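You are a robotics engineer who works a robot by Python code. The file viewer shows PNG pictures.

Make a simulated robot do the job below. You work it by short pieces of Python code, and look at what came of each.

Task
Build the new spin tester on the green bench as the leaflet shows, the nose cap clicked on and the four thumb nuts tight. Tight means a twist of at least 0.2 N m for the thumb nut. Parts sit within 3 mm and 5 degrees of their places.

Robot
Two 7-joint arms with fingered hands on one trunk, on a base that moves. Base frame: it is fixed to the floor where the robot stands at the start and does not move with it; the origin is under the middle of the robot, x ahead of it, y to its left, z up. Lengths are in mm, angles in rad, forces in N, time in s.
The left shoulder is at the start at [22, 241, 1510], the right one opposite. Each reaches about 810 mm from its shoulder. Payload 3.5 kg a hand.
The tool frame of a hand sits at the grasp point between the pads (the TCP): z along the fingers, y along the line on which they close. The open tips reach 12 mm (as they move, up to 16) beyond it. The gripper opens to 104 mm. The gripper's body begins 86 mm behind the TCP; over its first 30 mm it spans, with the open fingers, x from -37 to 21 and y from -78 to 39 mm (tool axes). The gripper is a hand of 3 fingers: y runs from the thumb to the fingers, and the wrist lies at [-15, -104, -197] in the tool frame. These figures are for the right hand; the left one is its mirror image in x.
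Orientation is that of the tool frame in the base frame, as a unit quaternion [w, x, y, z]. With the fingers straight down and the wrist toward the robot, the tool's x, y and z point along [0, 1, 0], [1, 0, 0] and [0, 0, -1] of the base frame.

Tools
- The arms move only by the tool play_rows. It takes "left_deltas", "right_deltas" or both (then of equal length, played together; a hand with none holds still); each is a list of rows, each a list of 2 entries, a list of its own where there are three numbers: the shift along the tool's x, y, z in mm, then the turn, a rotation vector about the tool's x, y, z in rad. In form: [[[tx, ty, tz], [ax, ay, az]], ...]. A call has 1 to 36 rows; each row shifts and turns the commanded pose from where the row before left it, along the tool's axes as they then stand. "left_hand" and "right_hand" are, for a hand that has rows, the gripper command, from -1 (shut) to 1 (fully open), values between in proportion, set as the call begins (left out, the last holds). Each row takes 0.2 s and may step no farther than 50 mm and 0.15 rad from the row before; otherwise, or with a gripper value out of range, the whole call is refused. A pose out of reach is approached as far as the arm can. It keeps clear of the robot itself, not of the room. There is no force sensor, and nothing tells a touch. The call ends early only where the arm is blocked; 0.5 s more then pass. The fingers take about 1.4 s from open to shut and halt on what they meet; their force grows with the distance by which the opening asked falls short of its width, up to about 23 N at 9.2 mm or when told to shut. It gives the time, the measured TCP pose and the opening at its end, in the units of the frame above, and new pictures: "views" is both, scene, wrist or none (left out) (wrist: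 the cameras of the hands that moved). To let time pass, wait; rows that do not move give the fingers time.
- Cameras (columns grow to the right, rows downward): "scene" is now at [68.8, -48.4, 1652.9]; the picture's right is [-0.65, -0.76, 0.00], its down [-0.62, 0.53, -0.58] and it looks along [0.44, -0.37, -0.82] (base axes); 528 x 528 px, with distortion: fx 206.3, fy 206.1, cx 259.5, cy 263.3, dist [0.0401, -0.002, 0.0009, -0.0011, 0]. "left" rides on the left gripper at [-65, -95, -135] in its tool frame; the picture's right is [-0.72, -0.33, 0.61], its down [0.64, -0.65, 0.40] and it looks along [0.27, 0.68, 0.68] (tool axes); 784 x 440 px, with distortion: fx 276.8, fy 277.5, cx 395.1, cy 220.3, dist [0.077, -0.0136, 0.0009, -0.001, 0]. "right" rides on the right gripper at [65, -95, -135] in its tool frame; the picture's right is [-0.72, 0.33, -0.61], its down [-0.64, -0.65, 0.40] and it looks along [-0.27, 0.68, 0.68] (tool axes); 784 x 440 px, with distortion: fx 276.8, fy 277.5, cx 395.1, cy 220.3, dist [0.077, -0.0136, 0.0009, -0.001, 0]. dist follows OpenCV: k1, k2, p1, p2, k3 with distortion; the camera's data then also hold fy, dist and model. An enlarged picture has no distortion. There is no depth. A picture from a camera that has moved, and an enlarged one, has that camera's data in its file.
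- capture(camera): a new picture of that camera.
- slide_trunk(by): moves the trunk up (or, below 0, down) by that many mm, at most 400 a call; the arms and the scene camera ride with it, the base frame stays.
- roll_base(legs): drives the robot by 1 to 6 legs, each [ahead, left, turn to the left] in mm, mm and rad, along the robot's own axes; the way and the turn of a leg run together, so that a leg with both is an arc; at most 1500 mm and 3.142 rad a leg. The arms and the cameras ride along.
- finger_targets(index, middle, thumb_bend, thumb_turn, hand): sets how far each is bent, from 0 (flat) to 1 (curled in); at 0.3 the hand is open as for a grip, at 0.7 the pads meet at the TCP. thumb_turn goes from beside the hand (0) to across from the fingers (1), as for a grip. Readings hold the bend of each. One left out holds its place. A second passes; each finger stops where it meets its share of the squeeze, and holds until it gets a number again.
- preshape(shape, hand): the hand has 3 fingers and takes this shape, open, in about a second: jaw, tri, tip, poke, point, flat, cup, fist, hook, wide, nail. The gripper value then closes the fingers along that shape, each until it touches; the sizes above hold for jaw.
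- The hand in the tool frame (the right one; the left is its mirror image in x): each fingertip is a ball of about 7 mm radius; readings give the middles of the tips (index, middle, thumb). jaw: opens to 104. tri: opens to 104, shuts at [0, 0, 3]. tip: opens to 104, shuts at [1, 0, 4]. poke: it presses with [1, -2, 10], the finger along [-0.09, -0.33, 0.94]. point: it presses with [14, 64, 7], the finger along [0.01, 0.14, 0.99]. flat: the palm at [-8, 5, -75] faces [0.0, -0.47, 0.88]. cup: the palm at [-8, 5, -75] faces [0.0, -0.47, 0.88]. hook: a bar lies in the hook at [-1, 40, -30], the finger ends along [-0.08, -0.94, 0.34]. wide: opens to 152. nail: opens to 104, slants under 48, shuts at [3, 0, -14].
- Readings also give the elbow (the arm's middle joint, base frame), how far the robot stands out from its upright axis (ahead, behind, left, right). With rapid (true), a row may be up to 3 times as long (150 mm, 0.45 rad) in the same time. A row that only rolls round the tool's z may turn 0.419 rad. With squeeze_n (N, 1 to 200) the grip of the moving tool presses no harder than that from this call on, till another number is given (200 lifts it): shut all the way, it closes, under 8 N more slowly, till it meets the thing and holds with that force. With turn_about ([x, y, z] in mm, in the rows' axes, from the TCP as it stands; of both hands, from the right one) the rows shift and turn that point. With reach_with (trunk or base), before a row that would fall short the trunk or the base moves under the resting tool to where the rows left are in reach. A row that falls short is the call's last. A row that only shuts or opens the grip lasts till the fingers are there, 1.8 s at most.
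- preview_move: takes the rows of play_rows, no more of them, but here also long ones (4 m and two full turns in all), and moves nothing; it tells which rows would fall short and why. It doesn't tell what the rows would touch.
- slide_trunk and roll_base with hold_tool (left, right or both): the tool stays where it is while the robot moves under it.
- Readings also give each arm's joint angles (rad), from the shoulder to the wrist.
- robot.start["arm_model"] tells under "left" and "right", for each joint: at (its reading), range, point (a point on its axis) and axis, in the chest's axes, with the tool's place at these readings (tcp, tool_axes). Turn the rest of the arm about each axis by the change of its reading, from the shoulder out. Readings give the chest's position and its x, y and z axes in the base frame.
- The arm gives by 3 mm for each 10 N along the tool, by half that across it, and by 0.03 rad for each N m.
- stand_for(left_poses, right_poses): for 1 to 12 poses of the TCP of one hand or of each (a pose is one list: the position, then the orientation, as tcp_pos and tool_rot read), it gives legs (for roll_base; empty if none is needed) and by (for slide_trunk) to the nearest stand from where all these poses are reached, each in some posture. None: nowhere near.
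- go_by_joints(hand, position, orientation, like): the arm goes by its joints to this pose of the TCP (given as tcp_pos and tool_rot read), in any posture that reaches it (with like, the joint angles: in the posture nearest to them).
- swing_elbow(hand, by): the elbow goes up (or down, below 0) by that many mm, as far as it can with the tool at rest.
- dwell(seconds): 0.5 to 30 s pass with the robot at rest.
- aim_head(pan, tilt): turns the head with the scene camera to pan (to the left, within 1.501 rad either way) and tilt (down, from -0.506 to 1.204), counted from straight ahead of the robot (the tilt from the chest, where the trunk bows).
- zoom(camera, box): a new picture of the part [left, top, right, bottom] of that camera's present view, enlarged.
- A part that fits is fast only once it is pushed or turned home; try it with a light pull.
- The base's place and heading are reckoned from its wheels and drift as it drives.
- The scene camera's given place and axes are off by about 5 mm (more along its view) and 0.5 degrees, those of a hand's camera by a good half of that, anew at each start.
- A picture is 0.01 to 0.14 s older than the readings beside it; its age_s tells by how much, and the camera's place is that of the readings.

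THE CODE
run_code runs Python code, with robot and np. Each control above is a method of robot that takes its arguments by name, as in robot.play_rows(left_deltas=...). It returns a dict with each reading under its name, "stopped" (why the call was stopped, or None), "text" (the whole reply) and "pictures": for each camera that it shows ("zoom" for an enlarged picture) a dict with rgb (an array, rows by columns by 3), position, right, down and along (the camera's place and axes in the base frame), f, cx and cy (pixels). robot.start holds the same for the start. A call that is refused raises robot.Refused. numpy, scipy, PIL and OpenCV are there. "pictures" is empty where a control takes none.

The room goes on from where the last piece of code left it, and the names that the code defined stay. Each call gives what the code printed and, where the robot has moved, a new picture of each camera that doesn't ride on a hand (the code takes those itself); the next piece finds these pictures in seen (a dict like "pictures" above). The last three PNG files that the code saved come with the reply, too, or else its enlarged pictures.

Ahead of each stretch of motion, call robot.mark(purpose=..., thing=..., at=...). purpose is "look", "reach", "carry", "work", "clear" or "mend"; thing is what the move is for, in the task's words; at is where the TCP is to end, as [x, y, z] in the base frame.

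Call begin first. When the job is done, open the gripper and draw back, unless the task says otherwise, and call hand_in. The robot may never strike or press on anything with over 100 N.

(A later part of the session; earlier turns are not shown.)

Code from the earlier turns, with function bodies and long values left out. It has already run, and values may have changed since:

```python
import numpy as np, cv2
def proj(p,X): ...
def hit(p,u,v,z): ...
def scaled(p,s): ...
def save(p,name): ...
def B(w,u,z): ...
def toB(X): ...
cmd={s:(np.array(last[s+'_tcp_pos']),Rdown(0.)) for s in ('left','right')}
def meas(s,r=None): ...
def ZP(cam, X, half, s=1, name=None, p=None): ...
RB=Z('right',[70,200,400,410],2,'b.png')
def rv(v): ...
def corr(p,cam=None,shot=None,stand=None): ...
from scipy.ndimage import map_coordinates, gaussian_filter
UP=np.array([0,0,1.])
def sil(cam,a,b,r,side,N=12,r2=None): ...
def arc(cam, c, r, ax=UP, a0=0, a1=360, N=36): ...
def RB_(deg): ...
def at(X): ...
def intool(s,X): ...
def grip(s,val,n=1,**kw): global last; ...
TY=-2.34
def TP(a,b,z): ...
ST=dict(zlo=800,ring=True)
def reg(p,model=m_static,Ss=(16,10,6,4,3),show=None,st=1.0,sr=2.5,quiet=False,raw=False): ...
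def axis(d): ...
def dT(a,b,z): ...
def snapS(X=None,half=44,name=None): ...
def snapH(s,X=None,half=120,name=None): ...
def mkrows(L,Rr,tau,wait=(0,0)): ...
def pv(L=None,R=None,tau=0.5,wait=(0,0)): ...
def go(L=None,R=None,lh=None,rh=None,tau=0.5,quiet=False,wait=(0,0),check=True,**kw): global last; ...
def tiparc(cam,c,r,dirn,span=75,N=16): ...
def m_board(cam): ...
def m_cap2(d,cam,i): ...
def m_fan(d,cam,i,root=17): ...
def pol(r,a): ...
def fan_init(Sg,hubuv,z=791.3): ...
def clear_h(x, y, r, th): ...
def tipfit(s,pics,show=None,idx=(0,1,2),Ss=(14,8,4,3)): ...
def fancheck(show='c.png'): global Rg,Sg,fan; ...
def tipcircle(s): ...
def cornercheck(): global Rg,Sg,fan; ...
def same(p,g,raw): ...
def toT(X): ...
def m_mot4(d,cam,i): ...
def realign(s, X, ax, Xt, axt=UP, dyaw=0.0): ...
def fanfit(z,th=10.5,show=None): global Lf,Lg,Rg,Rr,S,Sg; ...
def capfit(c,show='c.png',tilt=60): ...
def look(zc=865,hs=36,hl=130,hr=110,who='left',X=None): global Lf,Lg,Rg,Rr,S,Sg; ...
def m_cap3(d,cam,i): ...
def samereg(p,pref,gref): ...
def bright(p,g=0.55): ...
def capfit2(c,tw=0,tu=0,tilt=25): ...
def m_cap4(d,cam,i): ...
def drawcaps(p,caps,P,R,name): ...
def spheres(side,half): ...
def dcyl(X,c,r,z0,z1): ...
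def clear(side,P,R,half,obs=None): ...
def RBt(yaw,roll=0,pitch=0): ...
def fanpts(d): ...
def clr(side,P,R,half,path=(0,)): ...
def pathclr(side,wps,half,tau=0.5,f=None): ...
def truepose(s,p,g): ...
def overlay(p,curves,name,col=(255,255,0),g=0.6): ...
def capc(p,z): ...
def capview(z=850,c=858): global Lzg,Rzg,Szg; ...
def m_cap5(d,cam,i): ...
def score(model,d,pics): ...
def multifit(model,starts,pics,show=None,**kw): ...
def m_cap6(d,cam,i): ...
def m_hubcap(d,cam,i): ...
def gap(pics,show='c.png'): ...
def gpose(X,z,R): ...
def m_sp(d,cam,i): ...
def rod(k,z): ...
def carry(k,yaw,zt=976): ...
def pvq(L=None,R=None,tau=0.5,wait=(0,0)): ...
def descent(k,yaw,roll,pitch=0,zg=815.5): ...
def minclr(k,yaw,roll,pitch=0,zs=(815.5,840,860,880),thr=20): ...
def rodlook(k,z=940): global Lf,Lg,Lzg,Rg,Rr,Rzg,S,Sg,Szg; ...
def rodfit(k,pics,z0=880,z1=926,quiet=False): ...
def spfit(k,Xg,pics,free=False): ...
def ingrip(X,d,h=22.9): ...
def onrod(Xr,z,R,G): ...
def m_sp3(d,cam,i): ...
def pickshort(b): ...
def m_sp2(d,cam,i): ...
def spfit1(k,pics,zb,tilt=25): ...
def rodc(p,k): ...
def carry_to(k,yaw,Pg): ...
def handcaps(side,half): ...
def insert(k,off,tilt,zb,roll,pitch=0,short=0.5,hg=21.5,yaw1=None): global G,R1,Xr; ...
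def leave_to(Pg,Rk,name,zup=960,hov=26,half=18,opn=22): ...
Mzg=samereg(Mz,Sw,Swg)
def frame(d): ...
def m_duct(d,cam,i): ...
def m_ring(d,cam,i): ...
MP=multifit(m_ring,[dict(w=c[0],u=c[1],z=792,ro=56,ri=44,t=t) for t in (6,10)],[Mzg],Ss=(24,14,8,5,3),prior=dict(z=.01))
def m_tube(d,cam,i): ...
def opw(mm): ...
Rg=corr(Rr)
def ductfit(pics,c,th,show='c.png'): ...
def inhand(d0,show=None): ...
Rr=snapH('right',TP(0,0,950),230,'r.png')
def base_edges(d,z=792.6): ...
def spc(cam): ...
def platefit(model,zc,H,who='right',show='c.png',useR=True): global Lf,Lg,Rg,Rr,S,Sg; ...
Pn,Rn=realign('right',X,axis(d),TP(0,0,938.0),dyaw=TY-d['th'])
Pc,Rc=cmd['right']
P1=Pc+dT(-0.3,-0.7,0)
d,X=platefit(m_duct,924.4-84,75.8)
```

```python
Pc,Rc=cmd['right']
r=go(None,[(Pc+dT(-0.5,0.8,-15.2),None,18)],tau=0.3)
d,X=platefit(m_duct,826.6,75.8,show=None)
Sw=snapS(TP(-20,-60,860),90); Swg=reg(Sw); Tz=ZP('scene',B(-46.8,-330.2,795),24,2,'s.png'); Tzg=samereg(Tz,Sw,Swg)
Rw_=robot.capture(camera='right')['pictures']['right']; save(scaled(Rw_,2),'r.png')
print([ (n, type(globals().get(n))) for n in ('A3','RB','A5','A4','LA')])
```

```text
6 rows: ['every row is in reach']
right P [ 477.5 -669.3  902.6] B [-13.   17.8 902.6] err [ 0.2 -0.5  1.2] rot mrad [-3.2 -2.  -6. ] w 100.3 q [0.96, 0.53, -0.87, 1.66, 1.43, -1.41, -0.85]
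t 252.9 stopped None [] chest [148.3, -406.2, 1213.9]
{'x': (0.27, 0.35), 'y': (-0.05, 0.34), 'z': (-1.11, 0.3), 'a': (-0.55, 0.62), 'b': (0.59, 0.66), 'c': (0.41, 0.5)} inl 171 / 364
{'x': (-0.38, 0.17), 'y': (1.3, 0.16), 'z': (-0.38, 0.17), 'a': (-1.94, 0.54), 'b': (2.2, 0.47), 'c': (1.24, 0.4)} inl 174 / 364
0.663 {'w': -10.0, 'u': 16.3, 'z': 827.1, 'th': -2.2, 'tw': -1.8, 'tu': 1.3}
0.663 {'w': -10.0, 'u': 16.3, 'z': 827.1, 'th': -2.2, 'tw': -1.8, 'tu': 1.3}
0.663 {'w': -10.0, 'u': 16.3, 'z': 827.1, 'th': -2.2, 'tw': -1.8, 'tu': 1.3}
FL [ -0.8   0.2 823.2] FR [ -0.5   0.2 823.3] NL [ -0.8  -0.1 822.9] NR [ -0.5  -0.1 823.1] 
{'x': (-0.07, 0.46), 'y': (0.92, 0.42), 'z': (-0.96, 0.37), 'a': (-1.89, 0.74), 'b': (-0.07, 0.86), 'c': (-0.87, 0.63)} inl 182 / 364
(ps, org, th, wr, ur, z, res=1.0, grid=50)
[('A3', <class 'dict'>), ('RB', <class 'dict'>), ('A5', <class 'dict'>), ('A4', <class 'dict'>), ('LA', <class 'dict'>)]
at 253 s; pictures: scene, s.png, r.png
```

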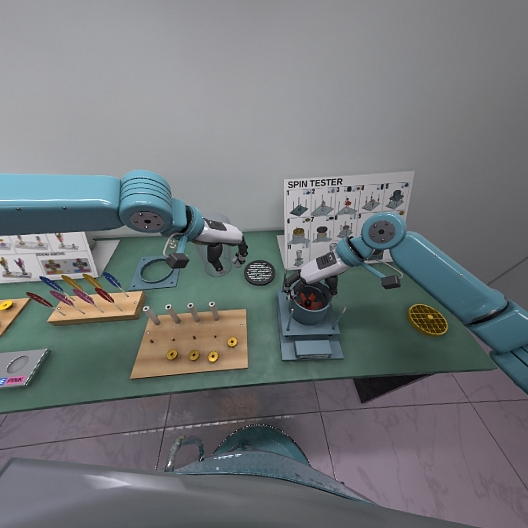

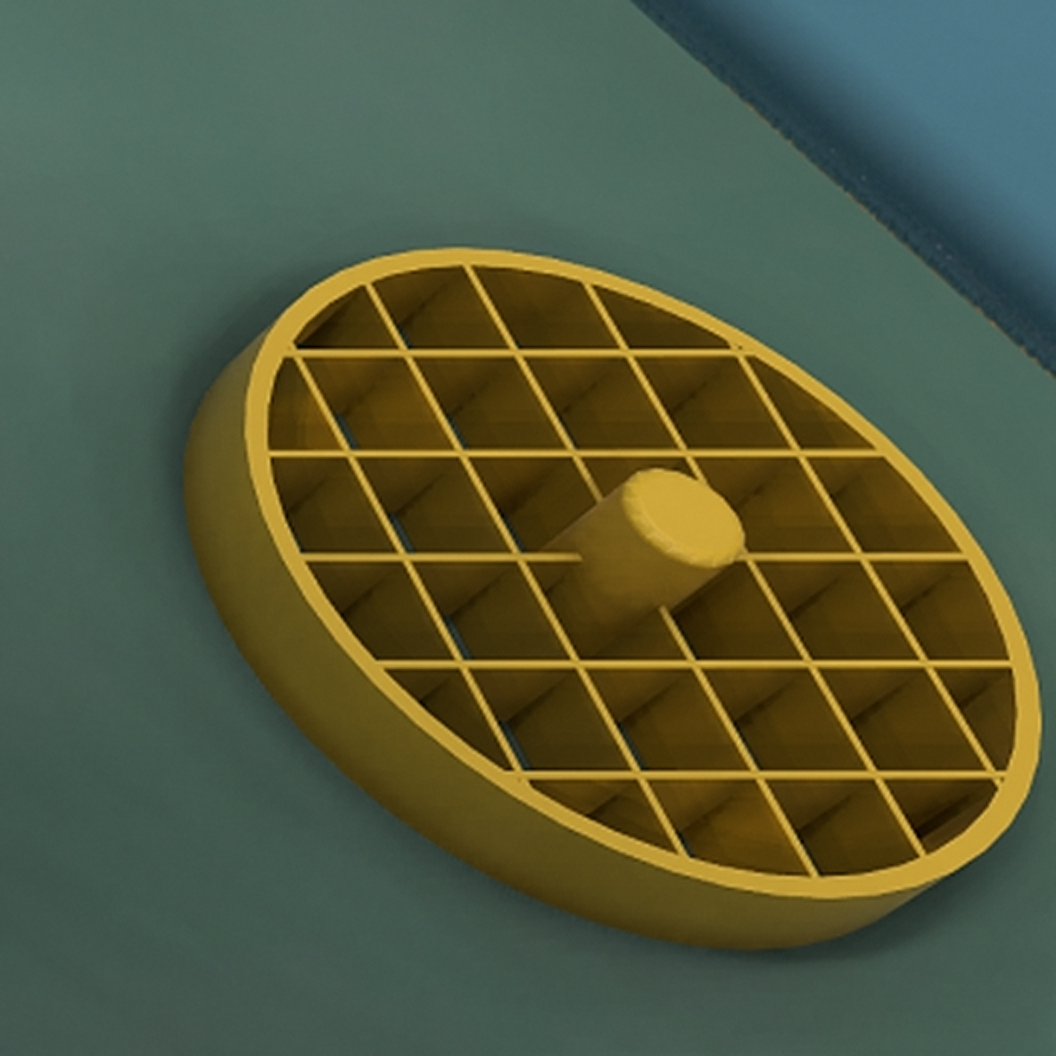

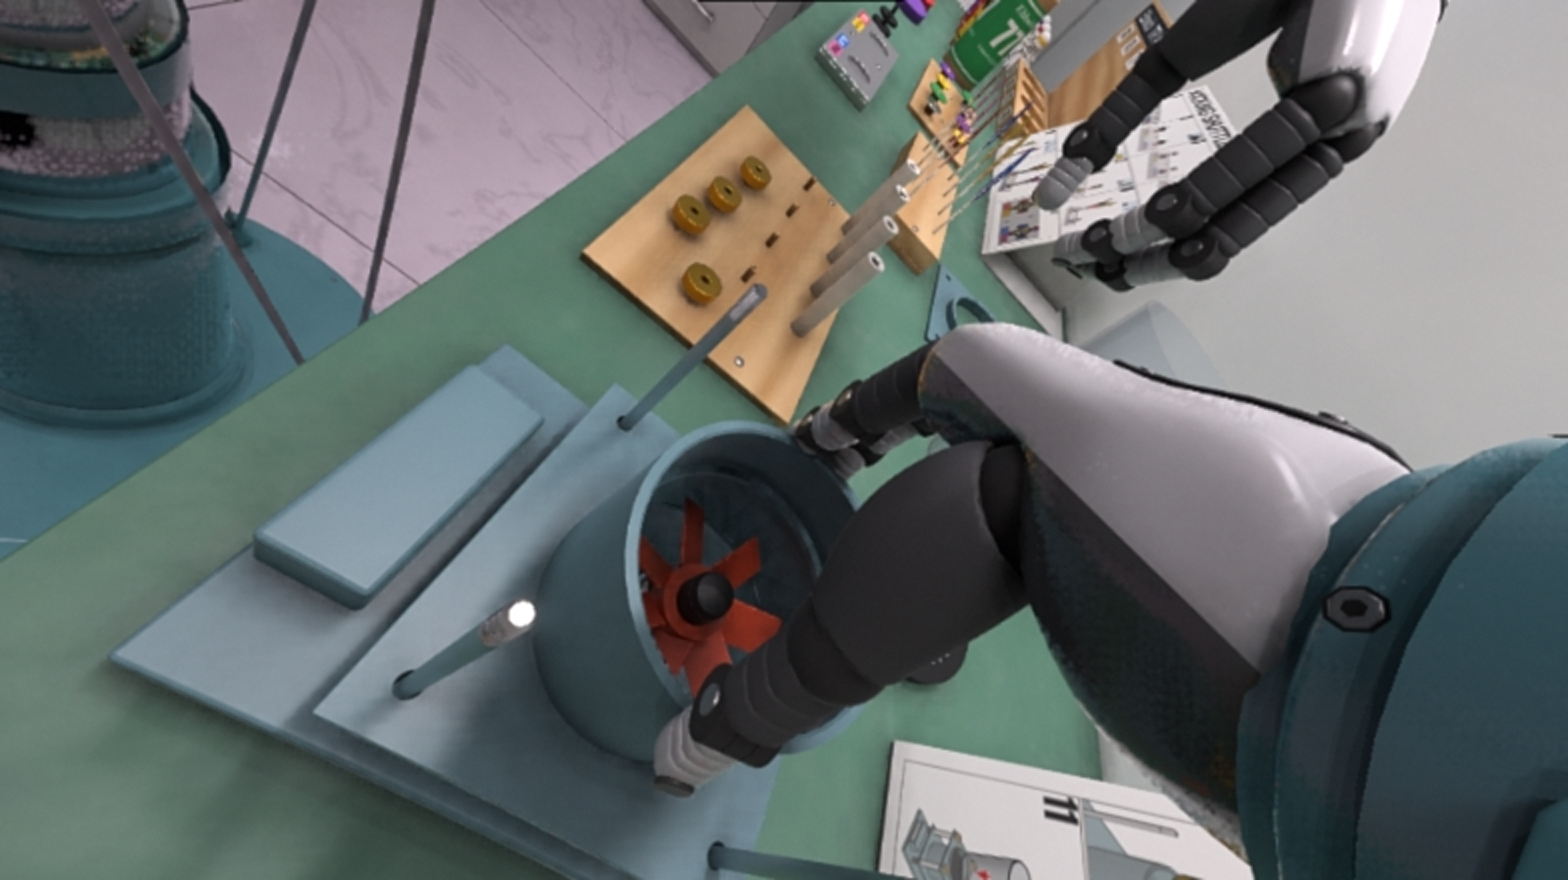

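```python
SD=dict(ro=46,ri=43.5,t=14,rk=6.5,hk=12,pitch=14.5)
def m_str(d,cam,i):
    g=lambda k:d.get(k,SD[k]); c,ea,eb,ax=frame(d)   # c: centre of the disc's top
    out=[arc(cam,c,g('ro'),ax,0,355,60),arc(cam,c,g('ri'),ax,0,355,50),arc(cam,c-ax*g('t'),g('ro'),ax,-75,75,24),arc(cam,c+ax*g('hk'),g('rk'),ax,100,260,12)]
    out+=[sil(cam,c+ax*1,c+ax*(g('hk')-1),g('rk'),s,6) for s in (-1,1)]
    return out
def gridangle(p,d,R=40,r0=12,rng=np.arange(-45,45,0.25)):
    c,ea,eb,ax=frame(dict(d,th=0)); g=np.arange(-R,R,0.25); A,B_=np.meshgrid(g,g); m=(np.hypot(A,B_)<R)&(np.hypot(A,B_)>r0); A,B_=A[m],B_[m]
    uv=proj(p,c+A[:,None]*ea+B_[:,None]*eb); v=map_coordinates(p['rgb'].astype(float).mean(2),[uv[:,1],uv[:,0]],order=1); v=v-v.mean(); best=[]
    for t in rng:
        s=0
        for tt in (t,t+90):
            x=np.round((A*np.cos(np.radians(tt))+B_*np.sin(np.radians(tt))+R)*3).astype(int); n=np.bincount(x); h=np.bincount(x,v); pr=h/np.maximum(n,1); s+=(np.diff(pr)**2*np.minimum(n[1:],n[:-1])).sum()
        best.append(s)
    return rng[int(np.argmax(best))]
c=toB(hit(Tzg,636,559,793.5)); print(c)
SP=multifit(m_str,[dict(w=c[0],u=c[1],z=793.5,th=0,**{k:SD[k] for k in ('ro','ri','t','rk')},hk=h) for h in (10,12,14)],[Tzg],Ss=(24,14,8,5,3),prior=dict(z=.01),show='c.png')
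print('bottom',SP['z']-SP['t'],'grid',gridangle(Tzg,SP))
for n in ('RB',):
    p=globals()[n]; q=corr(p); print(n,proj(q,B(SP['w'],SP['u'],793)))
SP2=multifit(m_str,[dict(SP)],[Tzg,corr(RB)],Ss=(14,8,5,3),show='c2.png')
print('mesh grid',gridangle(Mzg,dict(MP,z=791),R=36,r0=0),gridangle(Mzg,dict(MP,z=788),R=34,r0=0))
```

```text
[ -47.  -331.9  793.5]
0.968 {'w': -46.6, 'u': -331.8, 'z': 793.5, 'th': 0.0, 'ro': 46.3, 'ri': 43.5, 't': 15.9, 'rk': 7.0, 'hk': 11.0}
0.968 {'w': -46.6, 'u': -331.8, 'z': 793.5, 'th': 0.0, 'ro': 46.3, 'ri': 43.5, 't': 15.9, 'rk': 7.0, 'hk': 11.0}
0.968 {'w': -46.6, 'u': -331.8, 'z': 793.5, 'th': 0.0, 'ro': 46.3, 'ri': 43.5, 't': 15.9, 'rk': 7.0, 'hk': 11.0}
bottom 777.6344045320212 grid -4.25
RB [[1161.4  557.1]]
0.789 {'w': -47.3, 'u': -330.3, 'z': 795.2, 'th': 0.0, 'ro': 46.1, 'ri': 43.3, 't': 15.8, 'rk': 6.9, 'hk': 11.0}
mesh grid -2.0 -2.0
at 253 s; pictures: c.png, c2.png
```

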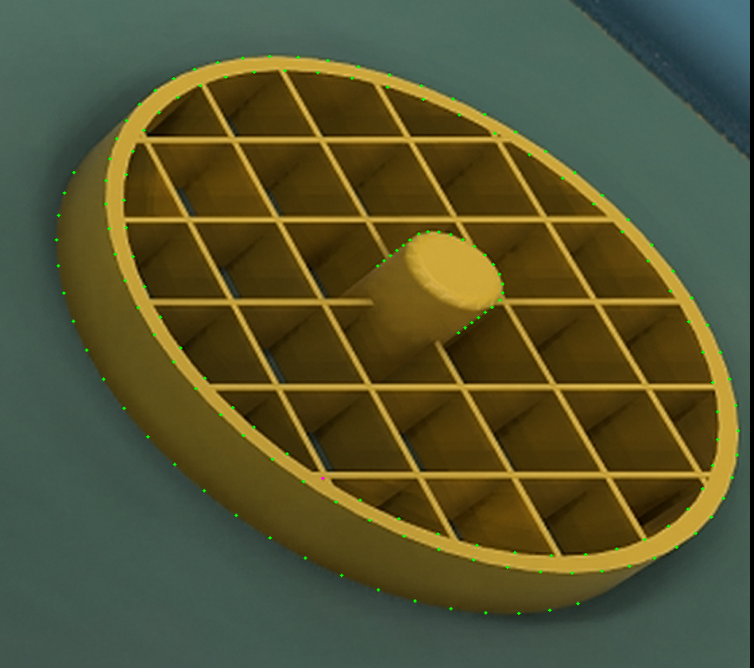

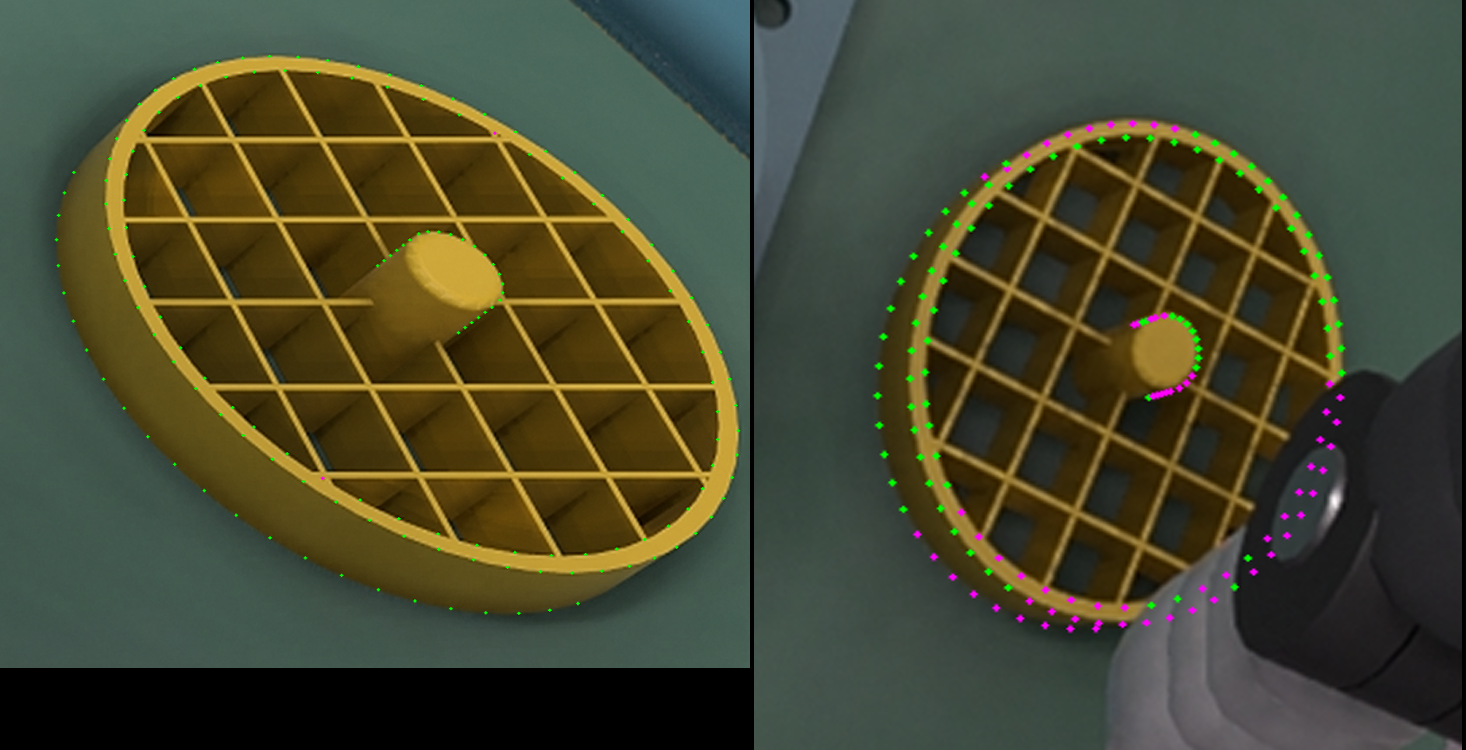

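```python
SD.update(ro=46.1,ri=43.3,t=15.8,rk=6.95,hk=11)
Pc,Rc=cmd['right']; GR=np.array([-2.5,-0.5,3.7]); Rs=RB_(64)
Pg=B(-47.2,-330.3,795.2+7.7)-Rs@GR
robot.mark(purpose='clear',thing='duct',at=at(Pc+[0,0,50]))
grip('right',opw(120),1)
go(None,[(Pc+[0,0,52],None,120)],tau=0.3,quiet=True)
robot.mark(purpose='reach',thing='straightener',at=at(Pg))
r=go(None,[(B(-20,-120,958),RB_(78),220),(Pg+dT(0,25,90),Rs,240),(Pg+[0,0,55],Rs,140),(Pg+[0,0,24],Rs,80)],rh=opw(21),tau=0.5)
print(r['right_fingertips'])
Rr=snapH('right',half=170,name='r.png'); q=corr(Rr)
d=multifit(m_str,[dict(w=-47.2,u=-330.3,z=795.2,th=0)],[q],Ss=(24,14,8,5,3),prior=dict(z=1),show='c.png'); print(intool('right',B(d['w'],d['u'],d['z']+7.7)))
S=snapS(TP(0,0,880),45,'s.png')
```

```text
right width 119.3 tips [[5.9, 66.3, -0.7], [-11.9, 67.2, 0.3], [-0.1, -67.1, -3.2]] bend [0.24, 0.26, 0.12, 1.0] t 254.1 None
4 rows: ['every row is in reach']
14 rows: ['every row is in reach']
right P [ 345.1 -991.9  831. ] B [ -50.1 -328.9  831. ] err [-0.9  0.1  0.4] rot mrad [ 0.4 -4.4 -1.9] w 21.9 q [0.76, 0.94, -0.56, 1.02, 1.71, -1.41, -1.54]
t 258.5 stopped None [] chest [147.8, -406.2, 1212.7]
[[5.9, 17.4, 4.0], [-9.8, 17.7, 4.0], [0.6, -19.0, 2.8]]
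0.284 {'w': -45.1, 'u': -330.1, 'z': 792.4, 'th': 0.0}
[-4.9  1.1 30.9]
at 259 s; pictures: scene, r.png, c.png, s.png
```

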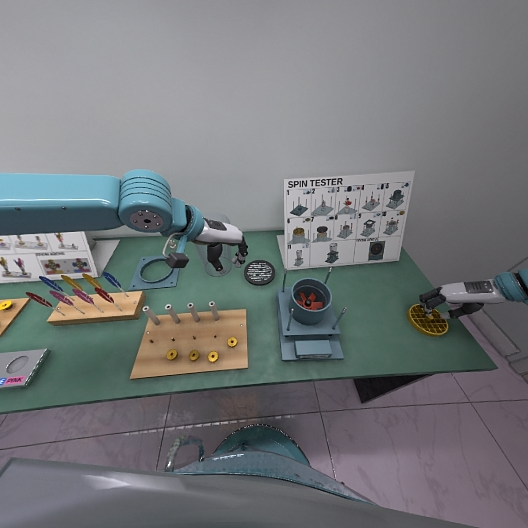

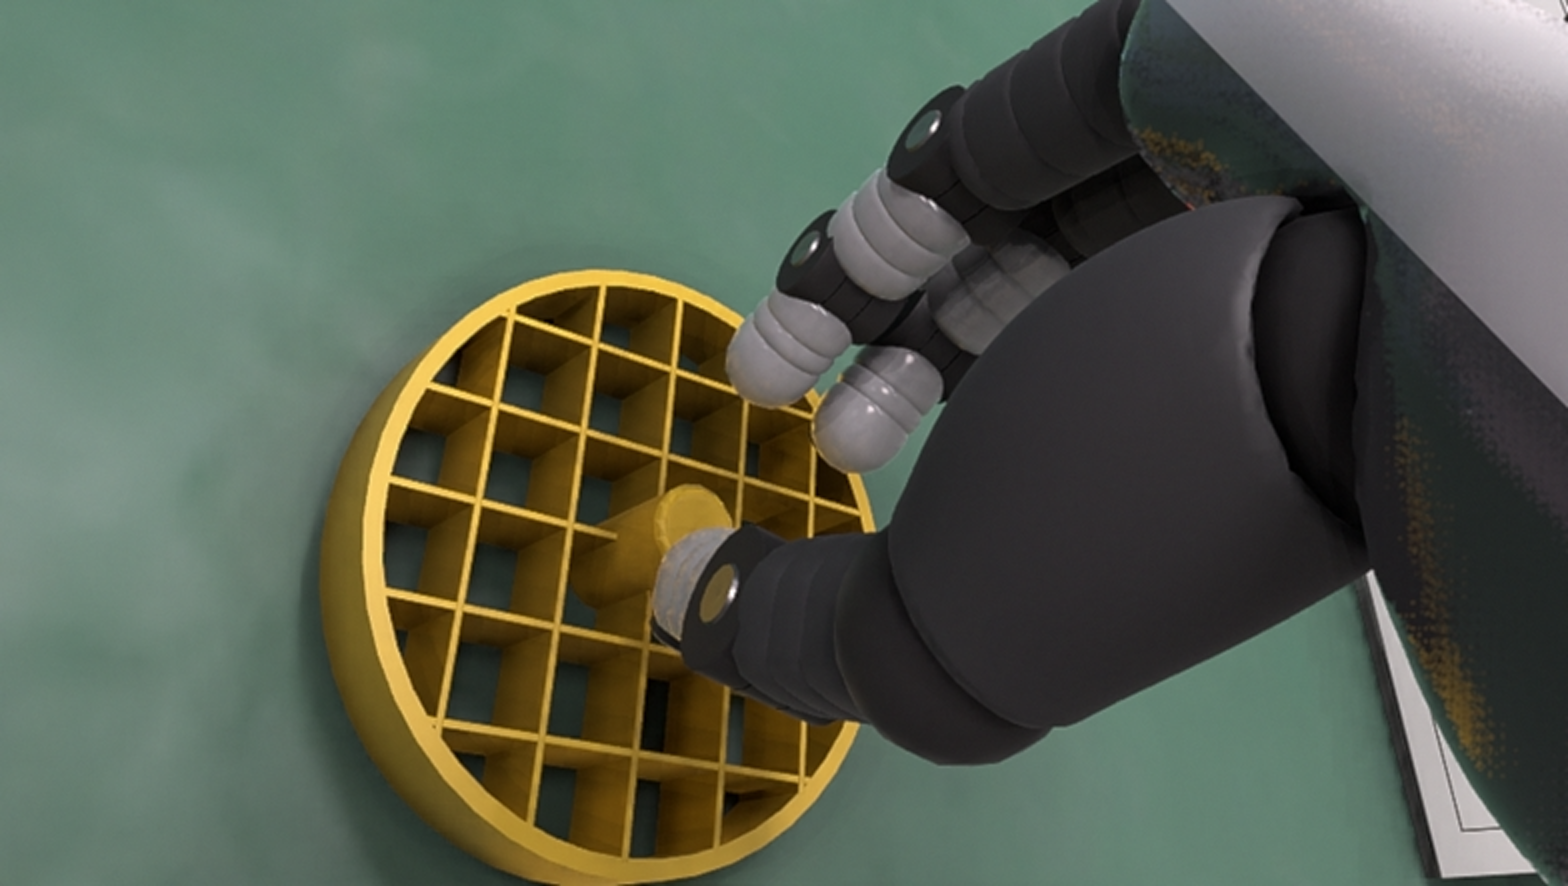

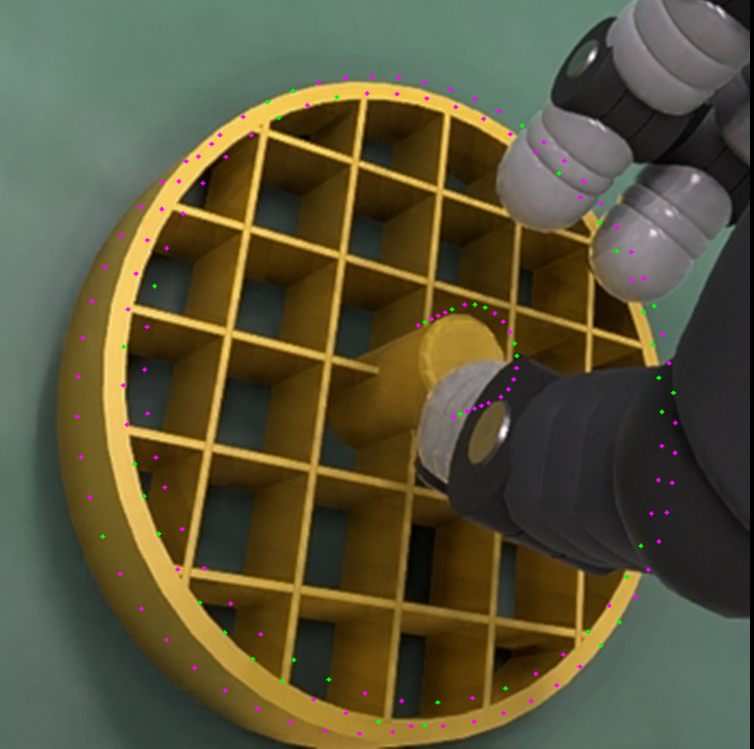

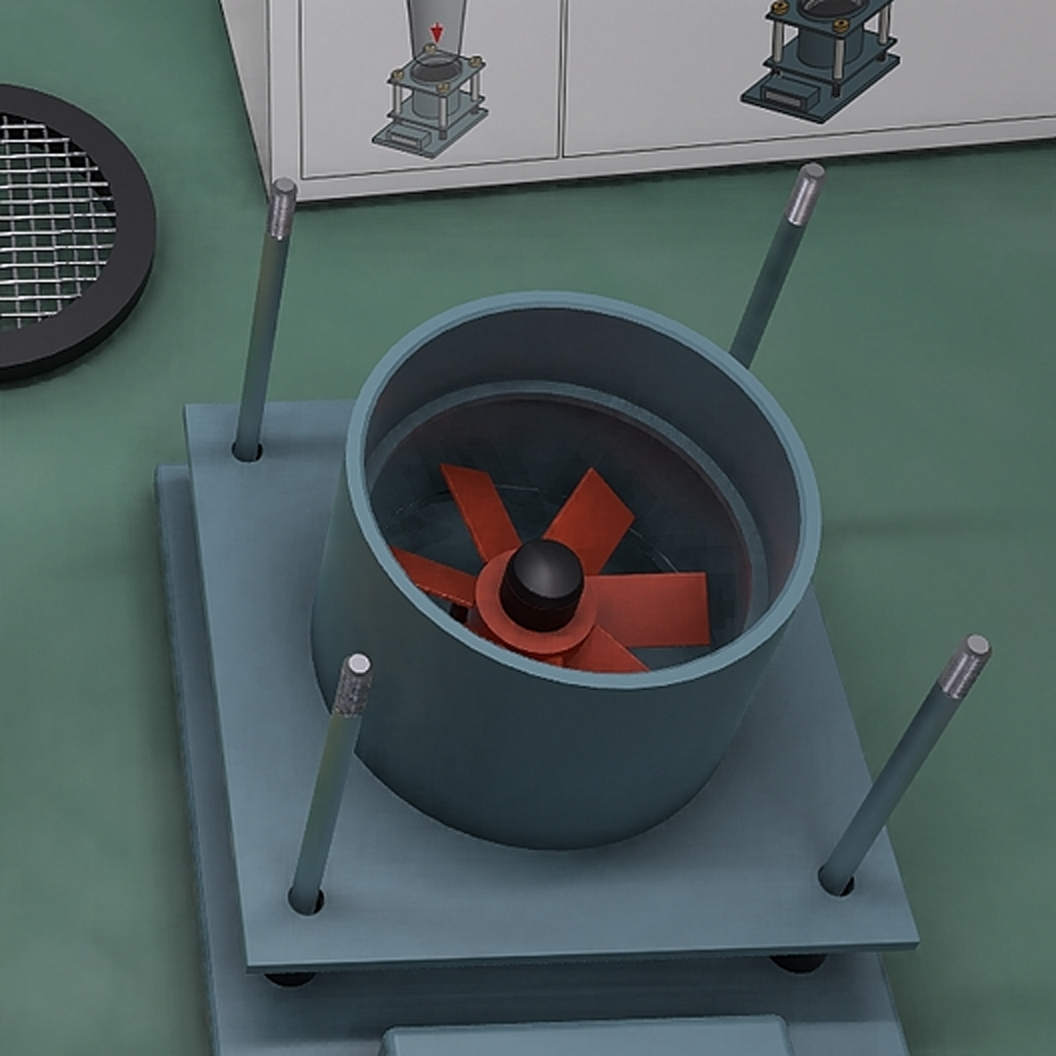

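```python
st=[dict(w=-47.2+a,u=-330.3+b,z=795.2+c_,th=0) for a in (-1.5,0,1.5) for b in (-1.5,0,1.5) for c_ in (0,)]
d=multifit(m_str,st,[q],Ss=(8,5,3),prior=dict(z=1),show='c.png'); print(intool('right',B(d['w'],d['u'],d['z']+7.7)))
ST['zlo']=832; ST['more']=[]
Sg=reg(S); Lf=snapH('left',TP(0,0,900),200); Lg=reg(Lf,Ss=(24,16,10,6,4,3))
c=toB(TP(0,0,0)); DS=multifit(m_duct,[dict(w=c[0],u=c[1],z=827,th=TY,tw=0,tu=0,H=75.8,ro=50.8)],[Sg,Lg],Ss=(14,8,5,3)); print(toT(B(DS['w'],DS['u'],DS['z'])))
def m_ledge(d,cam,i):
    c=B(DS['w'],DS['u'],d['z']); return [arc(cam,c,d['r'],UP,100,250,40),arc(cam,c,d['r2'],UP,100,250,40)]
LG=multifit(m_ledge,[dict(z=z_,r=47,r2=43.5) for z_ in (868,871,874,877)],[Sg],Ss=(8,5,3),prior=dict(r=.1,r2=1),show='c2.png')
```

```text
0.746 {'w': -47.6, 'u': -332.1, 'z': 793.1, 'th': 0.0}
0.594 {'w': -47.9, 'u': -332.3, 'z': 794.1, 'th': 0.0}
0.323 {'w': -48.7, 'u': -330.2, 'z': 794.8, 'th': 0.0}
[-3.6 -1.8 30.2]
{'x': (0.33, 0.33), 'y': (0.04, 0.34), 'z': (-0.65, 0.3), 'a': (-0.16, 0.72), 'b': (0.53, 0.71), 'c': (-0.21, 0.33)} inl 151 / 160
{'x': (-0.21, 0.18), 'y': (0.57, 0.19), 'z': (0.28, 0.22), 'a': (1.87, 0.82), 'b': (1.95, 0.61), 'c': (0.38, 0.37)} inl 143 / 160
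0.728 {'w': -10.0, 'u': 16.0, 'z': 826.8, 'th': -2.2, 'tw': -0.9, 'tu': -0.0, 'H': 75.9, 'ro': 50.8}
[ -0.6  -0.2 826.8]
0.988 {'z': 872.8, 'r': 47.0, 'r2': 43.4}
0.988 {'z': 872.8, 'r': 47.0, 'r2': 43.4}
0.635 {'z': 867.8, 'r': 46.9, 'r2': 44.8}
at 259 s; pictures: c.png, c2.png
```

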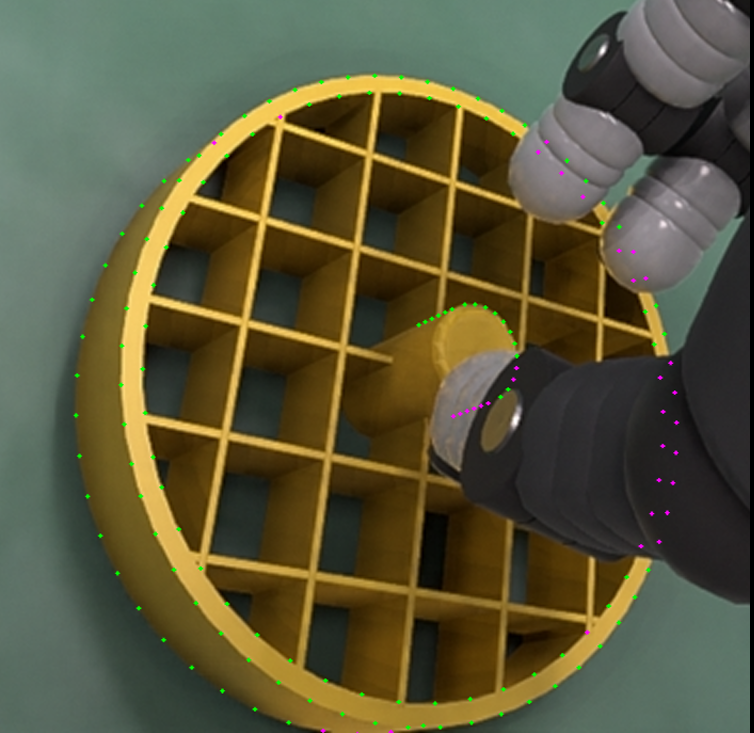

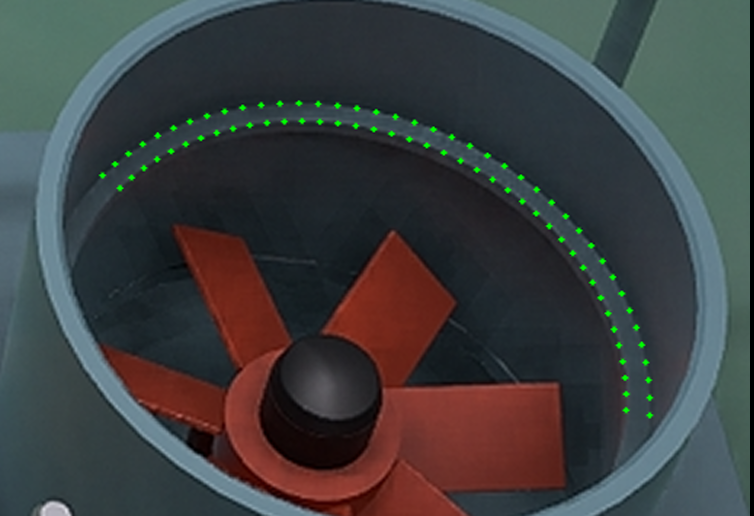

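```python
Pc,Rc=cmd['right']; Pg=Pc+Rc@[-0.5,-2.0,24.6]
r=go(None,[(Pg+[0,0,14],None,40),(Pg,None,30)],tau=0.3)
r=grip('right',-1,5,squeeze_n=7)
robot.mark(purpose='carry',thing='straightener',at=at(TP(0,0,900)))
r=go(None,[(Pg+[0,0,25],None,50)],tau=0.3); print(r['right_fingertips'])
def strfit(pics,X,show='c.png',n=1.5):
    c=toB(X); st=[dict(w=c[0]+a,u=c[1]+b,z=c[2]+z_,th=0,tw=0,tu=0) for a in (-n,0,n) for b in (-n,0,n) for z_ in (-1,1)]
    d=multifit(m_str,st,pics,Ss=(10,6,4,3),prior=dict(z=3,tw=60,tu=60),show=show); X=B(d['w'],d['u'],d['z']); print('intool',intool('right',X),'T',toT(X)); return d,X
Rr=snapH('right',half=170,name='r.png'); S=ZP('scene',meas('right')[0],30,2)
P,R=meas('right'); d,X=strfit([corr(S),corr(Rr)],P+R@[-2.5,-0.5,12.5])
```

```text
6 rows: ['every row is in reach']
right P [ 343.9 -992.5  809.3] B [ -51.1 -329.8  809.3] err [-1.2  1.3  3.3] rot mrad [ 2.3 -5.2 -1.9] w 21.9 q [0.76, 0.9, -0.56, 0.93, 1.69, -1.39, -1.61]
t 259.9 stopped None [] chest [147.8, -406.1, 1212.8]
right width 5.3 tips [[6.5, 5.0, 3.7], [-11.3, 7.3, 3.5], [0.0, -15.9, 2.9]] bend [0.7, 0.7, 0.64, 1.0] t 261.7 None
4 rows: ['every row is in reach']
right P [ 343.7 -993.   833. ] B [ -51.2 -330.4  833. ] err [-1.4  0.8  2. ] rot mrad [ 2.3 -5.2 -2.7] w 4.9 q [0.76, 0.94, -0.55, 1.02, 1.7, -1.42, -1.54]
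t 262.7 stopped None [] chest [147.8, -406.2, 1212.7]
[[6.5, 5.0, 3.7], [-11.3, 6.6, 4.1], [0.0, -15.9, 2.9]]
0.499 {'w': -49.0, 'u': -332.5, 'z': 820.2, 'th': 0.0, 'tw': -16.1, 'tu': 4.4}
0.498 {'w': -49.0, 'u': -332.5, 'z': 820.2, 'th': 0.0, 'tw': -16.0, 'tu': 4.4}
0.494 {'w': -48.7, 'u': -333.3, 'z': 819.5, 'th': 0.0, 'tw': -17.0, 'tu': 6.4}
intool [-2.9 -1.  12.8] T [ -25.4 -350.   820.2]
at 263 s; pictures: scene, r.png, c.png
```

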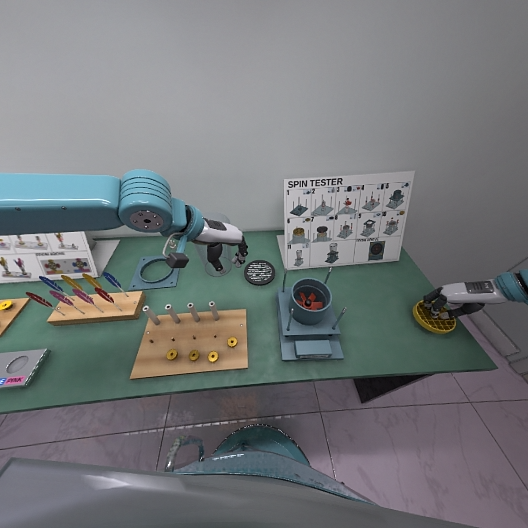

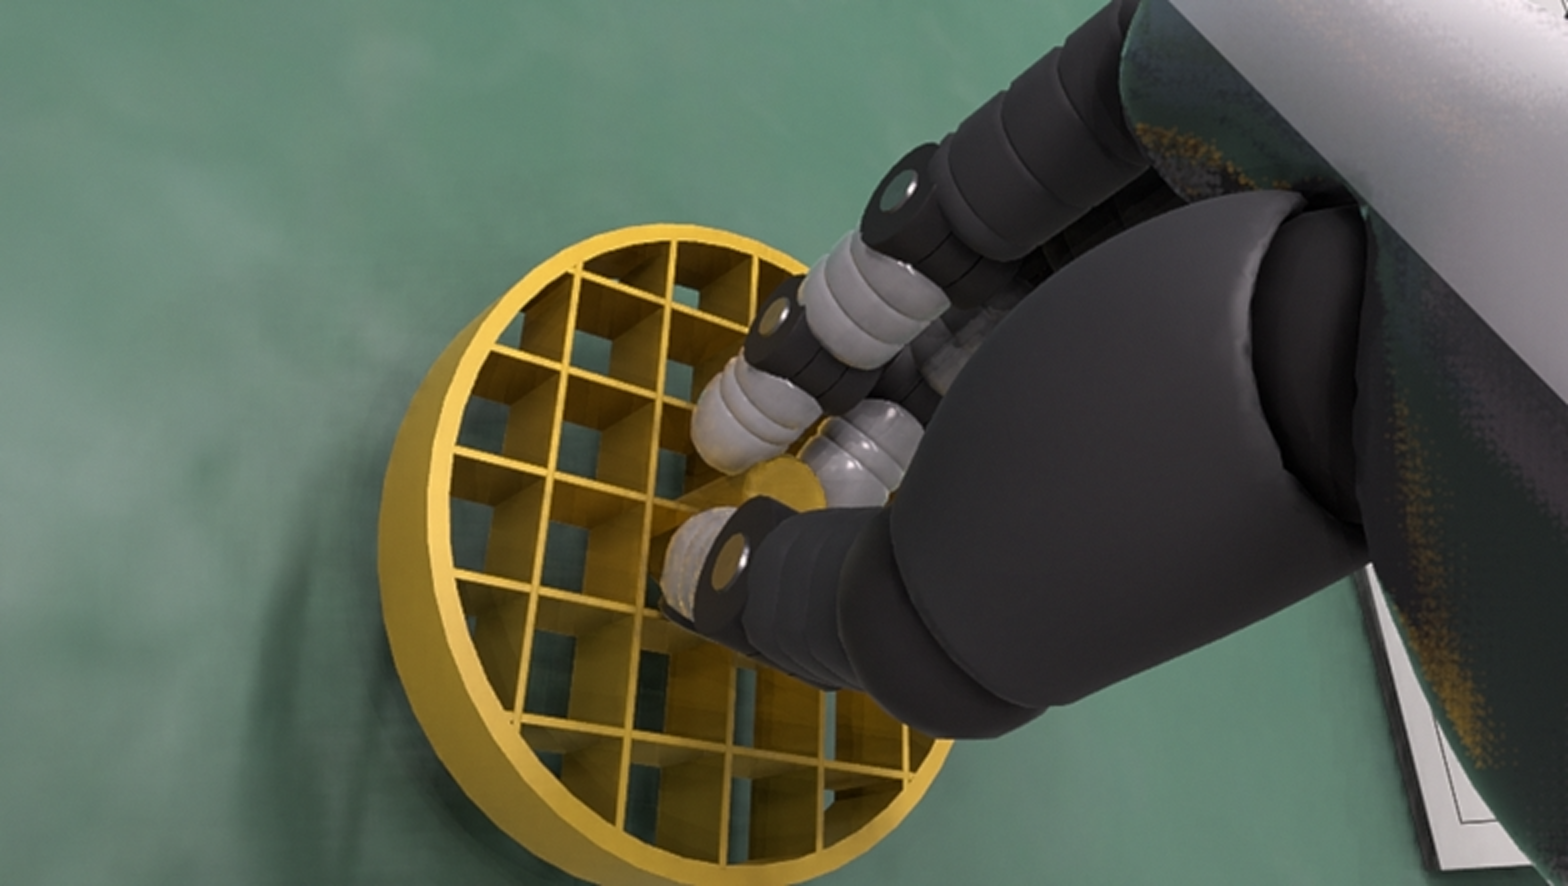

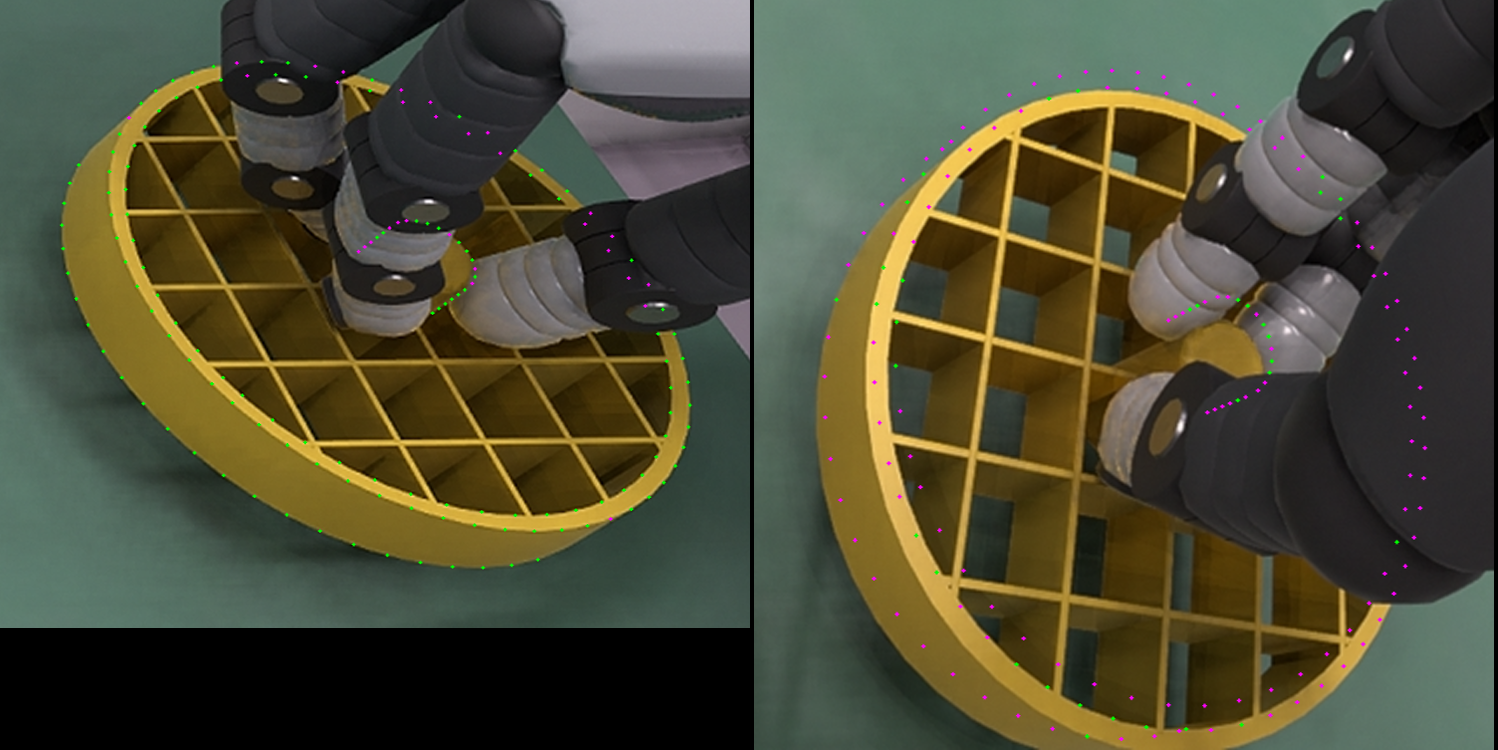

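```python
P,R=meas('right'); d,X=strfit([corr(Rr)],P+R@[-2.5,-4.5,13.5],show=None); ga=gridangle(corr(Rr),d); print('grid',ga)
STT=intool('right',X)-[ -0.6,0.8,1.5]
Pc,Rc=cmd['right']; DC=B(DS['w'],DS['u'],0)
Rn=rv([0,0,np.radians(TY-ga)])@Rc; Ph=DC+[0,0,902.7+5+15.8]-Rn@STT
Rw=[(Pc+dT(0,10,70),None,130),(B(-25,-190,Ph[2]+34),Rn,200),(np.r_[Ph[:2],Ph[2]+34],Rn,190),(Ph,Rn,50)]
print(toB(Ph))
r=go(None,Rw,tau=0.6)
ST['more']=[lambda cam:m_duct(dict(DS,H=75.8),cam,0)[:8]+m_duct(dict(DS,H=75.8),cam,0)[10:]]
def look3(zc=900,hs=50,hl=200,hr=200):
    global S,Lf,Rr,Sg,Lg,Rg
    S=snapS(TP(0,0,zc),hs); Lf=snapH('left',TP(0,0,zc),hl); Rr=snapH('right',TP(0,0,zc),hr)
    Sg=reg(S); Lg=reg(Lf,Ss=(24,16,10,6,4,3)); Rg=reg(Rr,Ss=(24,16,10,6,4,3))
look3(); P,R=meas('right'); d,X=strfit([Sg,Lg,Rg],P+R@STT); print('vs duct',toB(X)-toB(DC),'grid',gridangle(Sg,d))
```

```text
0.634 {'w': -48.8, 'u': -335.0, 'z': 818.2, 'th': 0.0, 'tw': -12.1, 'tu': 4.6}
0.634 {'w': -48.9, 'u': -335.0, 'z': 818.2, 'th': 0.0, 'tw': -12.3, 'tu': 4.6}
0.634 {'w': -48.9, 'u': -335.0, 'z': 818.2, 'th': 0.0, 'tw': -12.5, 'tu': 4.6}
intool [-4.1 -3.2 14.8] T [ -25.1 -352.6  818.2]
grid -3.75
[-11.5  21.1 936.8]
19 rows: ['every row is in reach']
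right P [ 479.9 -666.6  937.8] B [-11.4  21.  937.8] err [ 0.  -0.1  1. ] rot mrad [ 0.   0.  -5.7] w 4.8 q [0.96, 0.6, -0.85, 1.87, 1.26, -1.33, -0.35]
t 266.9 stopped None [] chest [148.5, -406.4, 1214.4]
{'x': (0.26, 0.26), 'y': (-0.12, 0.26), 'z': (-0.84, 0.23), 'a': (-0.04, 0.49), 'b': (0.23, 0.49), 'c': (-0.21, 0.36)} inl 267 / 344
{'x': (-0.36, 0.15), 'y': (0.56, 0.16), 'z': (0.22, 0.16), 'a': (2.03, 0.55), 'b': (2.15, 0.44), 'c': (0.9, 0.36)} inl 270 / 344
{'x': (0.28, 0.08), 'y': (-0.39, 0.08), 'z': (0.61, 0.08), 'a': (-1.19, 0.37), 'b': (-1.71, 0.38), 'c': (-1.74, 0.26)} inl 213 / 344
0.759 {'w': -8.4, 'u': 17.3, 'z': 923.9, 'th': 0.0, 'tw': -8.5, 'tu': 7.5}
0.759 {'w': -8.4, 'u': 17.3, 'z': 923.9, 'th': 0.0, 'tw': -8.5, 'tu': 7.5}
0.759 {'w': -8.4, 'u': 17.3, 'z': 923.9, 'th': 0.0, 'tw': -8.5, 'tu': 7.5}
intool [-4.3 -2.2 13.9] T [  0.9   1.1 923.9]
vs duct [  1.5   1.3 923.9] grid -1.25
at 267 s; pictures: scene, c.png
```

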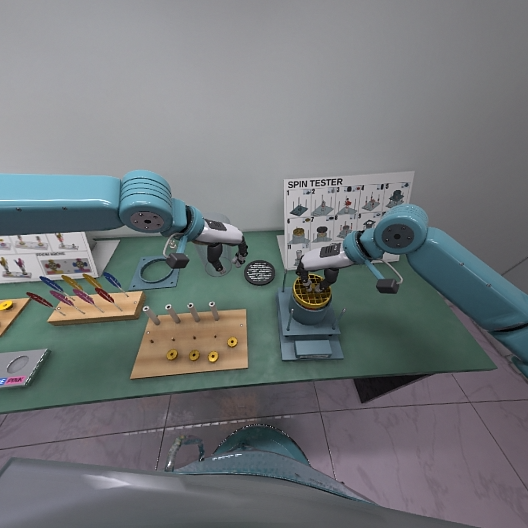

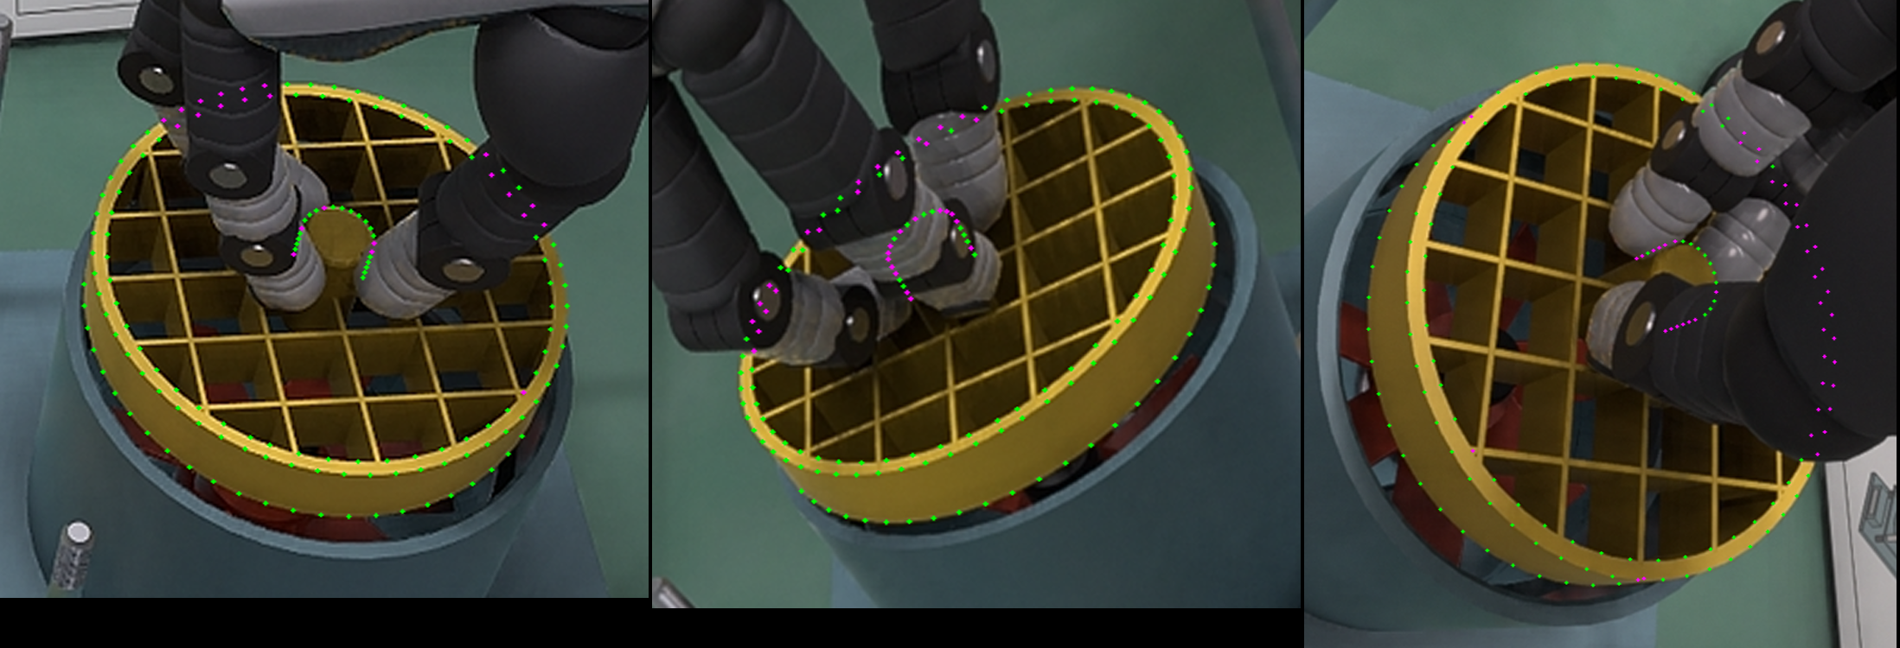

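```python
Xb=X-axis(d)*15.8
Pn,Rn=realign('right',Xb,axis(d),DC+[0,0,904.2],dyaw=-1.0)
r=go(None,[(Pn,Rn,9,0.1)],tau=0.3)
look3(); d,X=strfit([Sg,Lg,Rg],DC+[0,0,920],n=1,show=None); Xb=X-axis(d)*15.8; print('vs duct',toB(Xb)-toB(DC),'grid',gridangle(Sg,d))
```

```text
4 rows: ['every row is in reach']
right P [ 477.6 -667.1  935.5] B [-13.5  19.9 935.5] err [-0.6  0.3  2.5] rot mrad [ 1.8 -3.8 -0.9] w 4.8 q [0.94, 0.61, -0.85, 1.87, 1.26, -1.31, -0.34]
t 267.8 stopped None [] chest [148.4, -406.4, 1214.4]
{'x': (0.16, 0.26), 'y': (-0.15, 0.27), 'z': (-0.78, 0.23), 'a': (0.11, 0.5), 'b': (0.09, 0.48), 'c': (-0.03, 0.35)} inl 271 / 344
{'x': (-0.17, 0.15), 'y': (0.67, 0.16), 'z': (0.18, 0.17), 'a': (1.68, 0.6), 'b': (2.43, 0.45), 'c': (1.02, 0.36)} inl 269 / 344
{'x': (-0.89, 0.08), 'y': (1.5, 0.09), 'z': (-0.34, 0.08), 'a': (0.01, 0.39), 'b': (-0.91, 0.41), 'c': (-0.53, 0.28)} inl 197 / 344
0.756 {'w': -10.2, 'u': 16.7, 'z': 919.8, 'th': 0.0, 'tw': -2.4, 'tu': -2.0}
0.756 {'w': -10.2, 'u': 16.7, 'z': 919.8, 'th': 0.0, 'tw': -2.4, 'tu': -2.0}
0.756 {'w': -10.2, 'u': 16.7, 'z': 919.8, 'th': 0.0, 'tw': -2.4, 'tu': -2.0}
intool [-4.5 -1.6 15.6] T [ -0.9   0.5 919.8]
vs duct [ -0.2   0.7 904. ] grid -2.0
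at 268 s; pictures: scene, 1027_zoom.png, 1029_zoom.png, 1031_zoom.png
```

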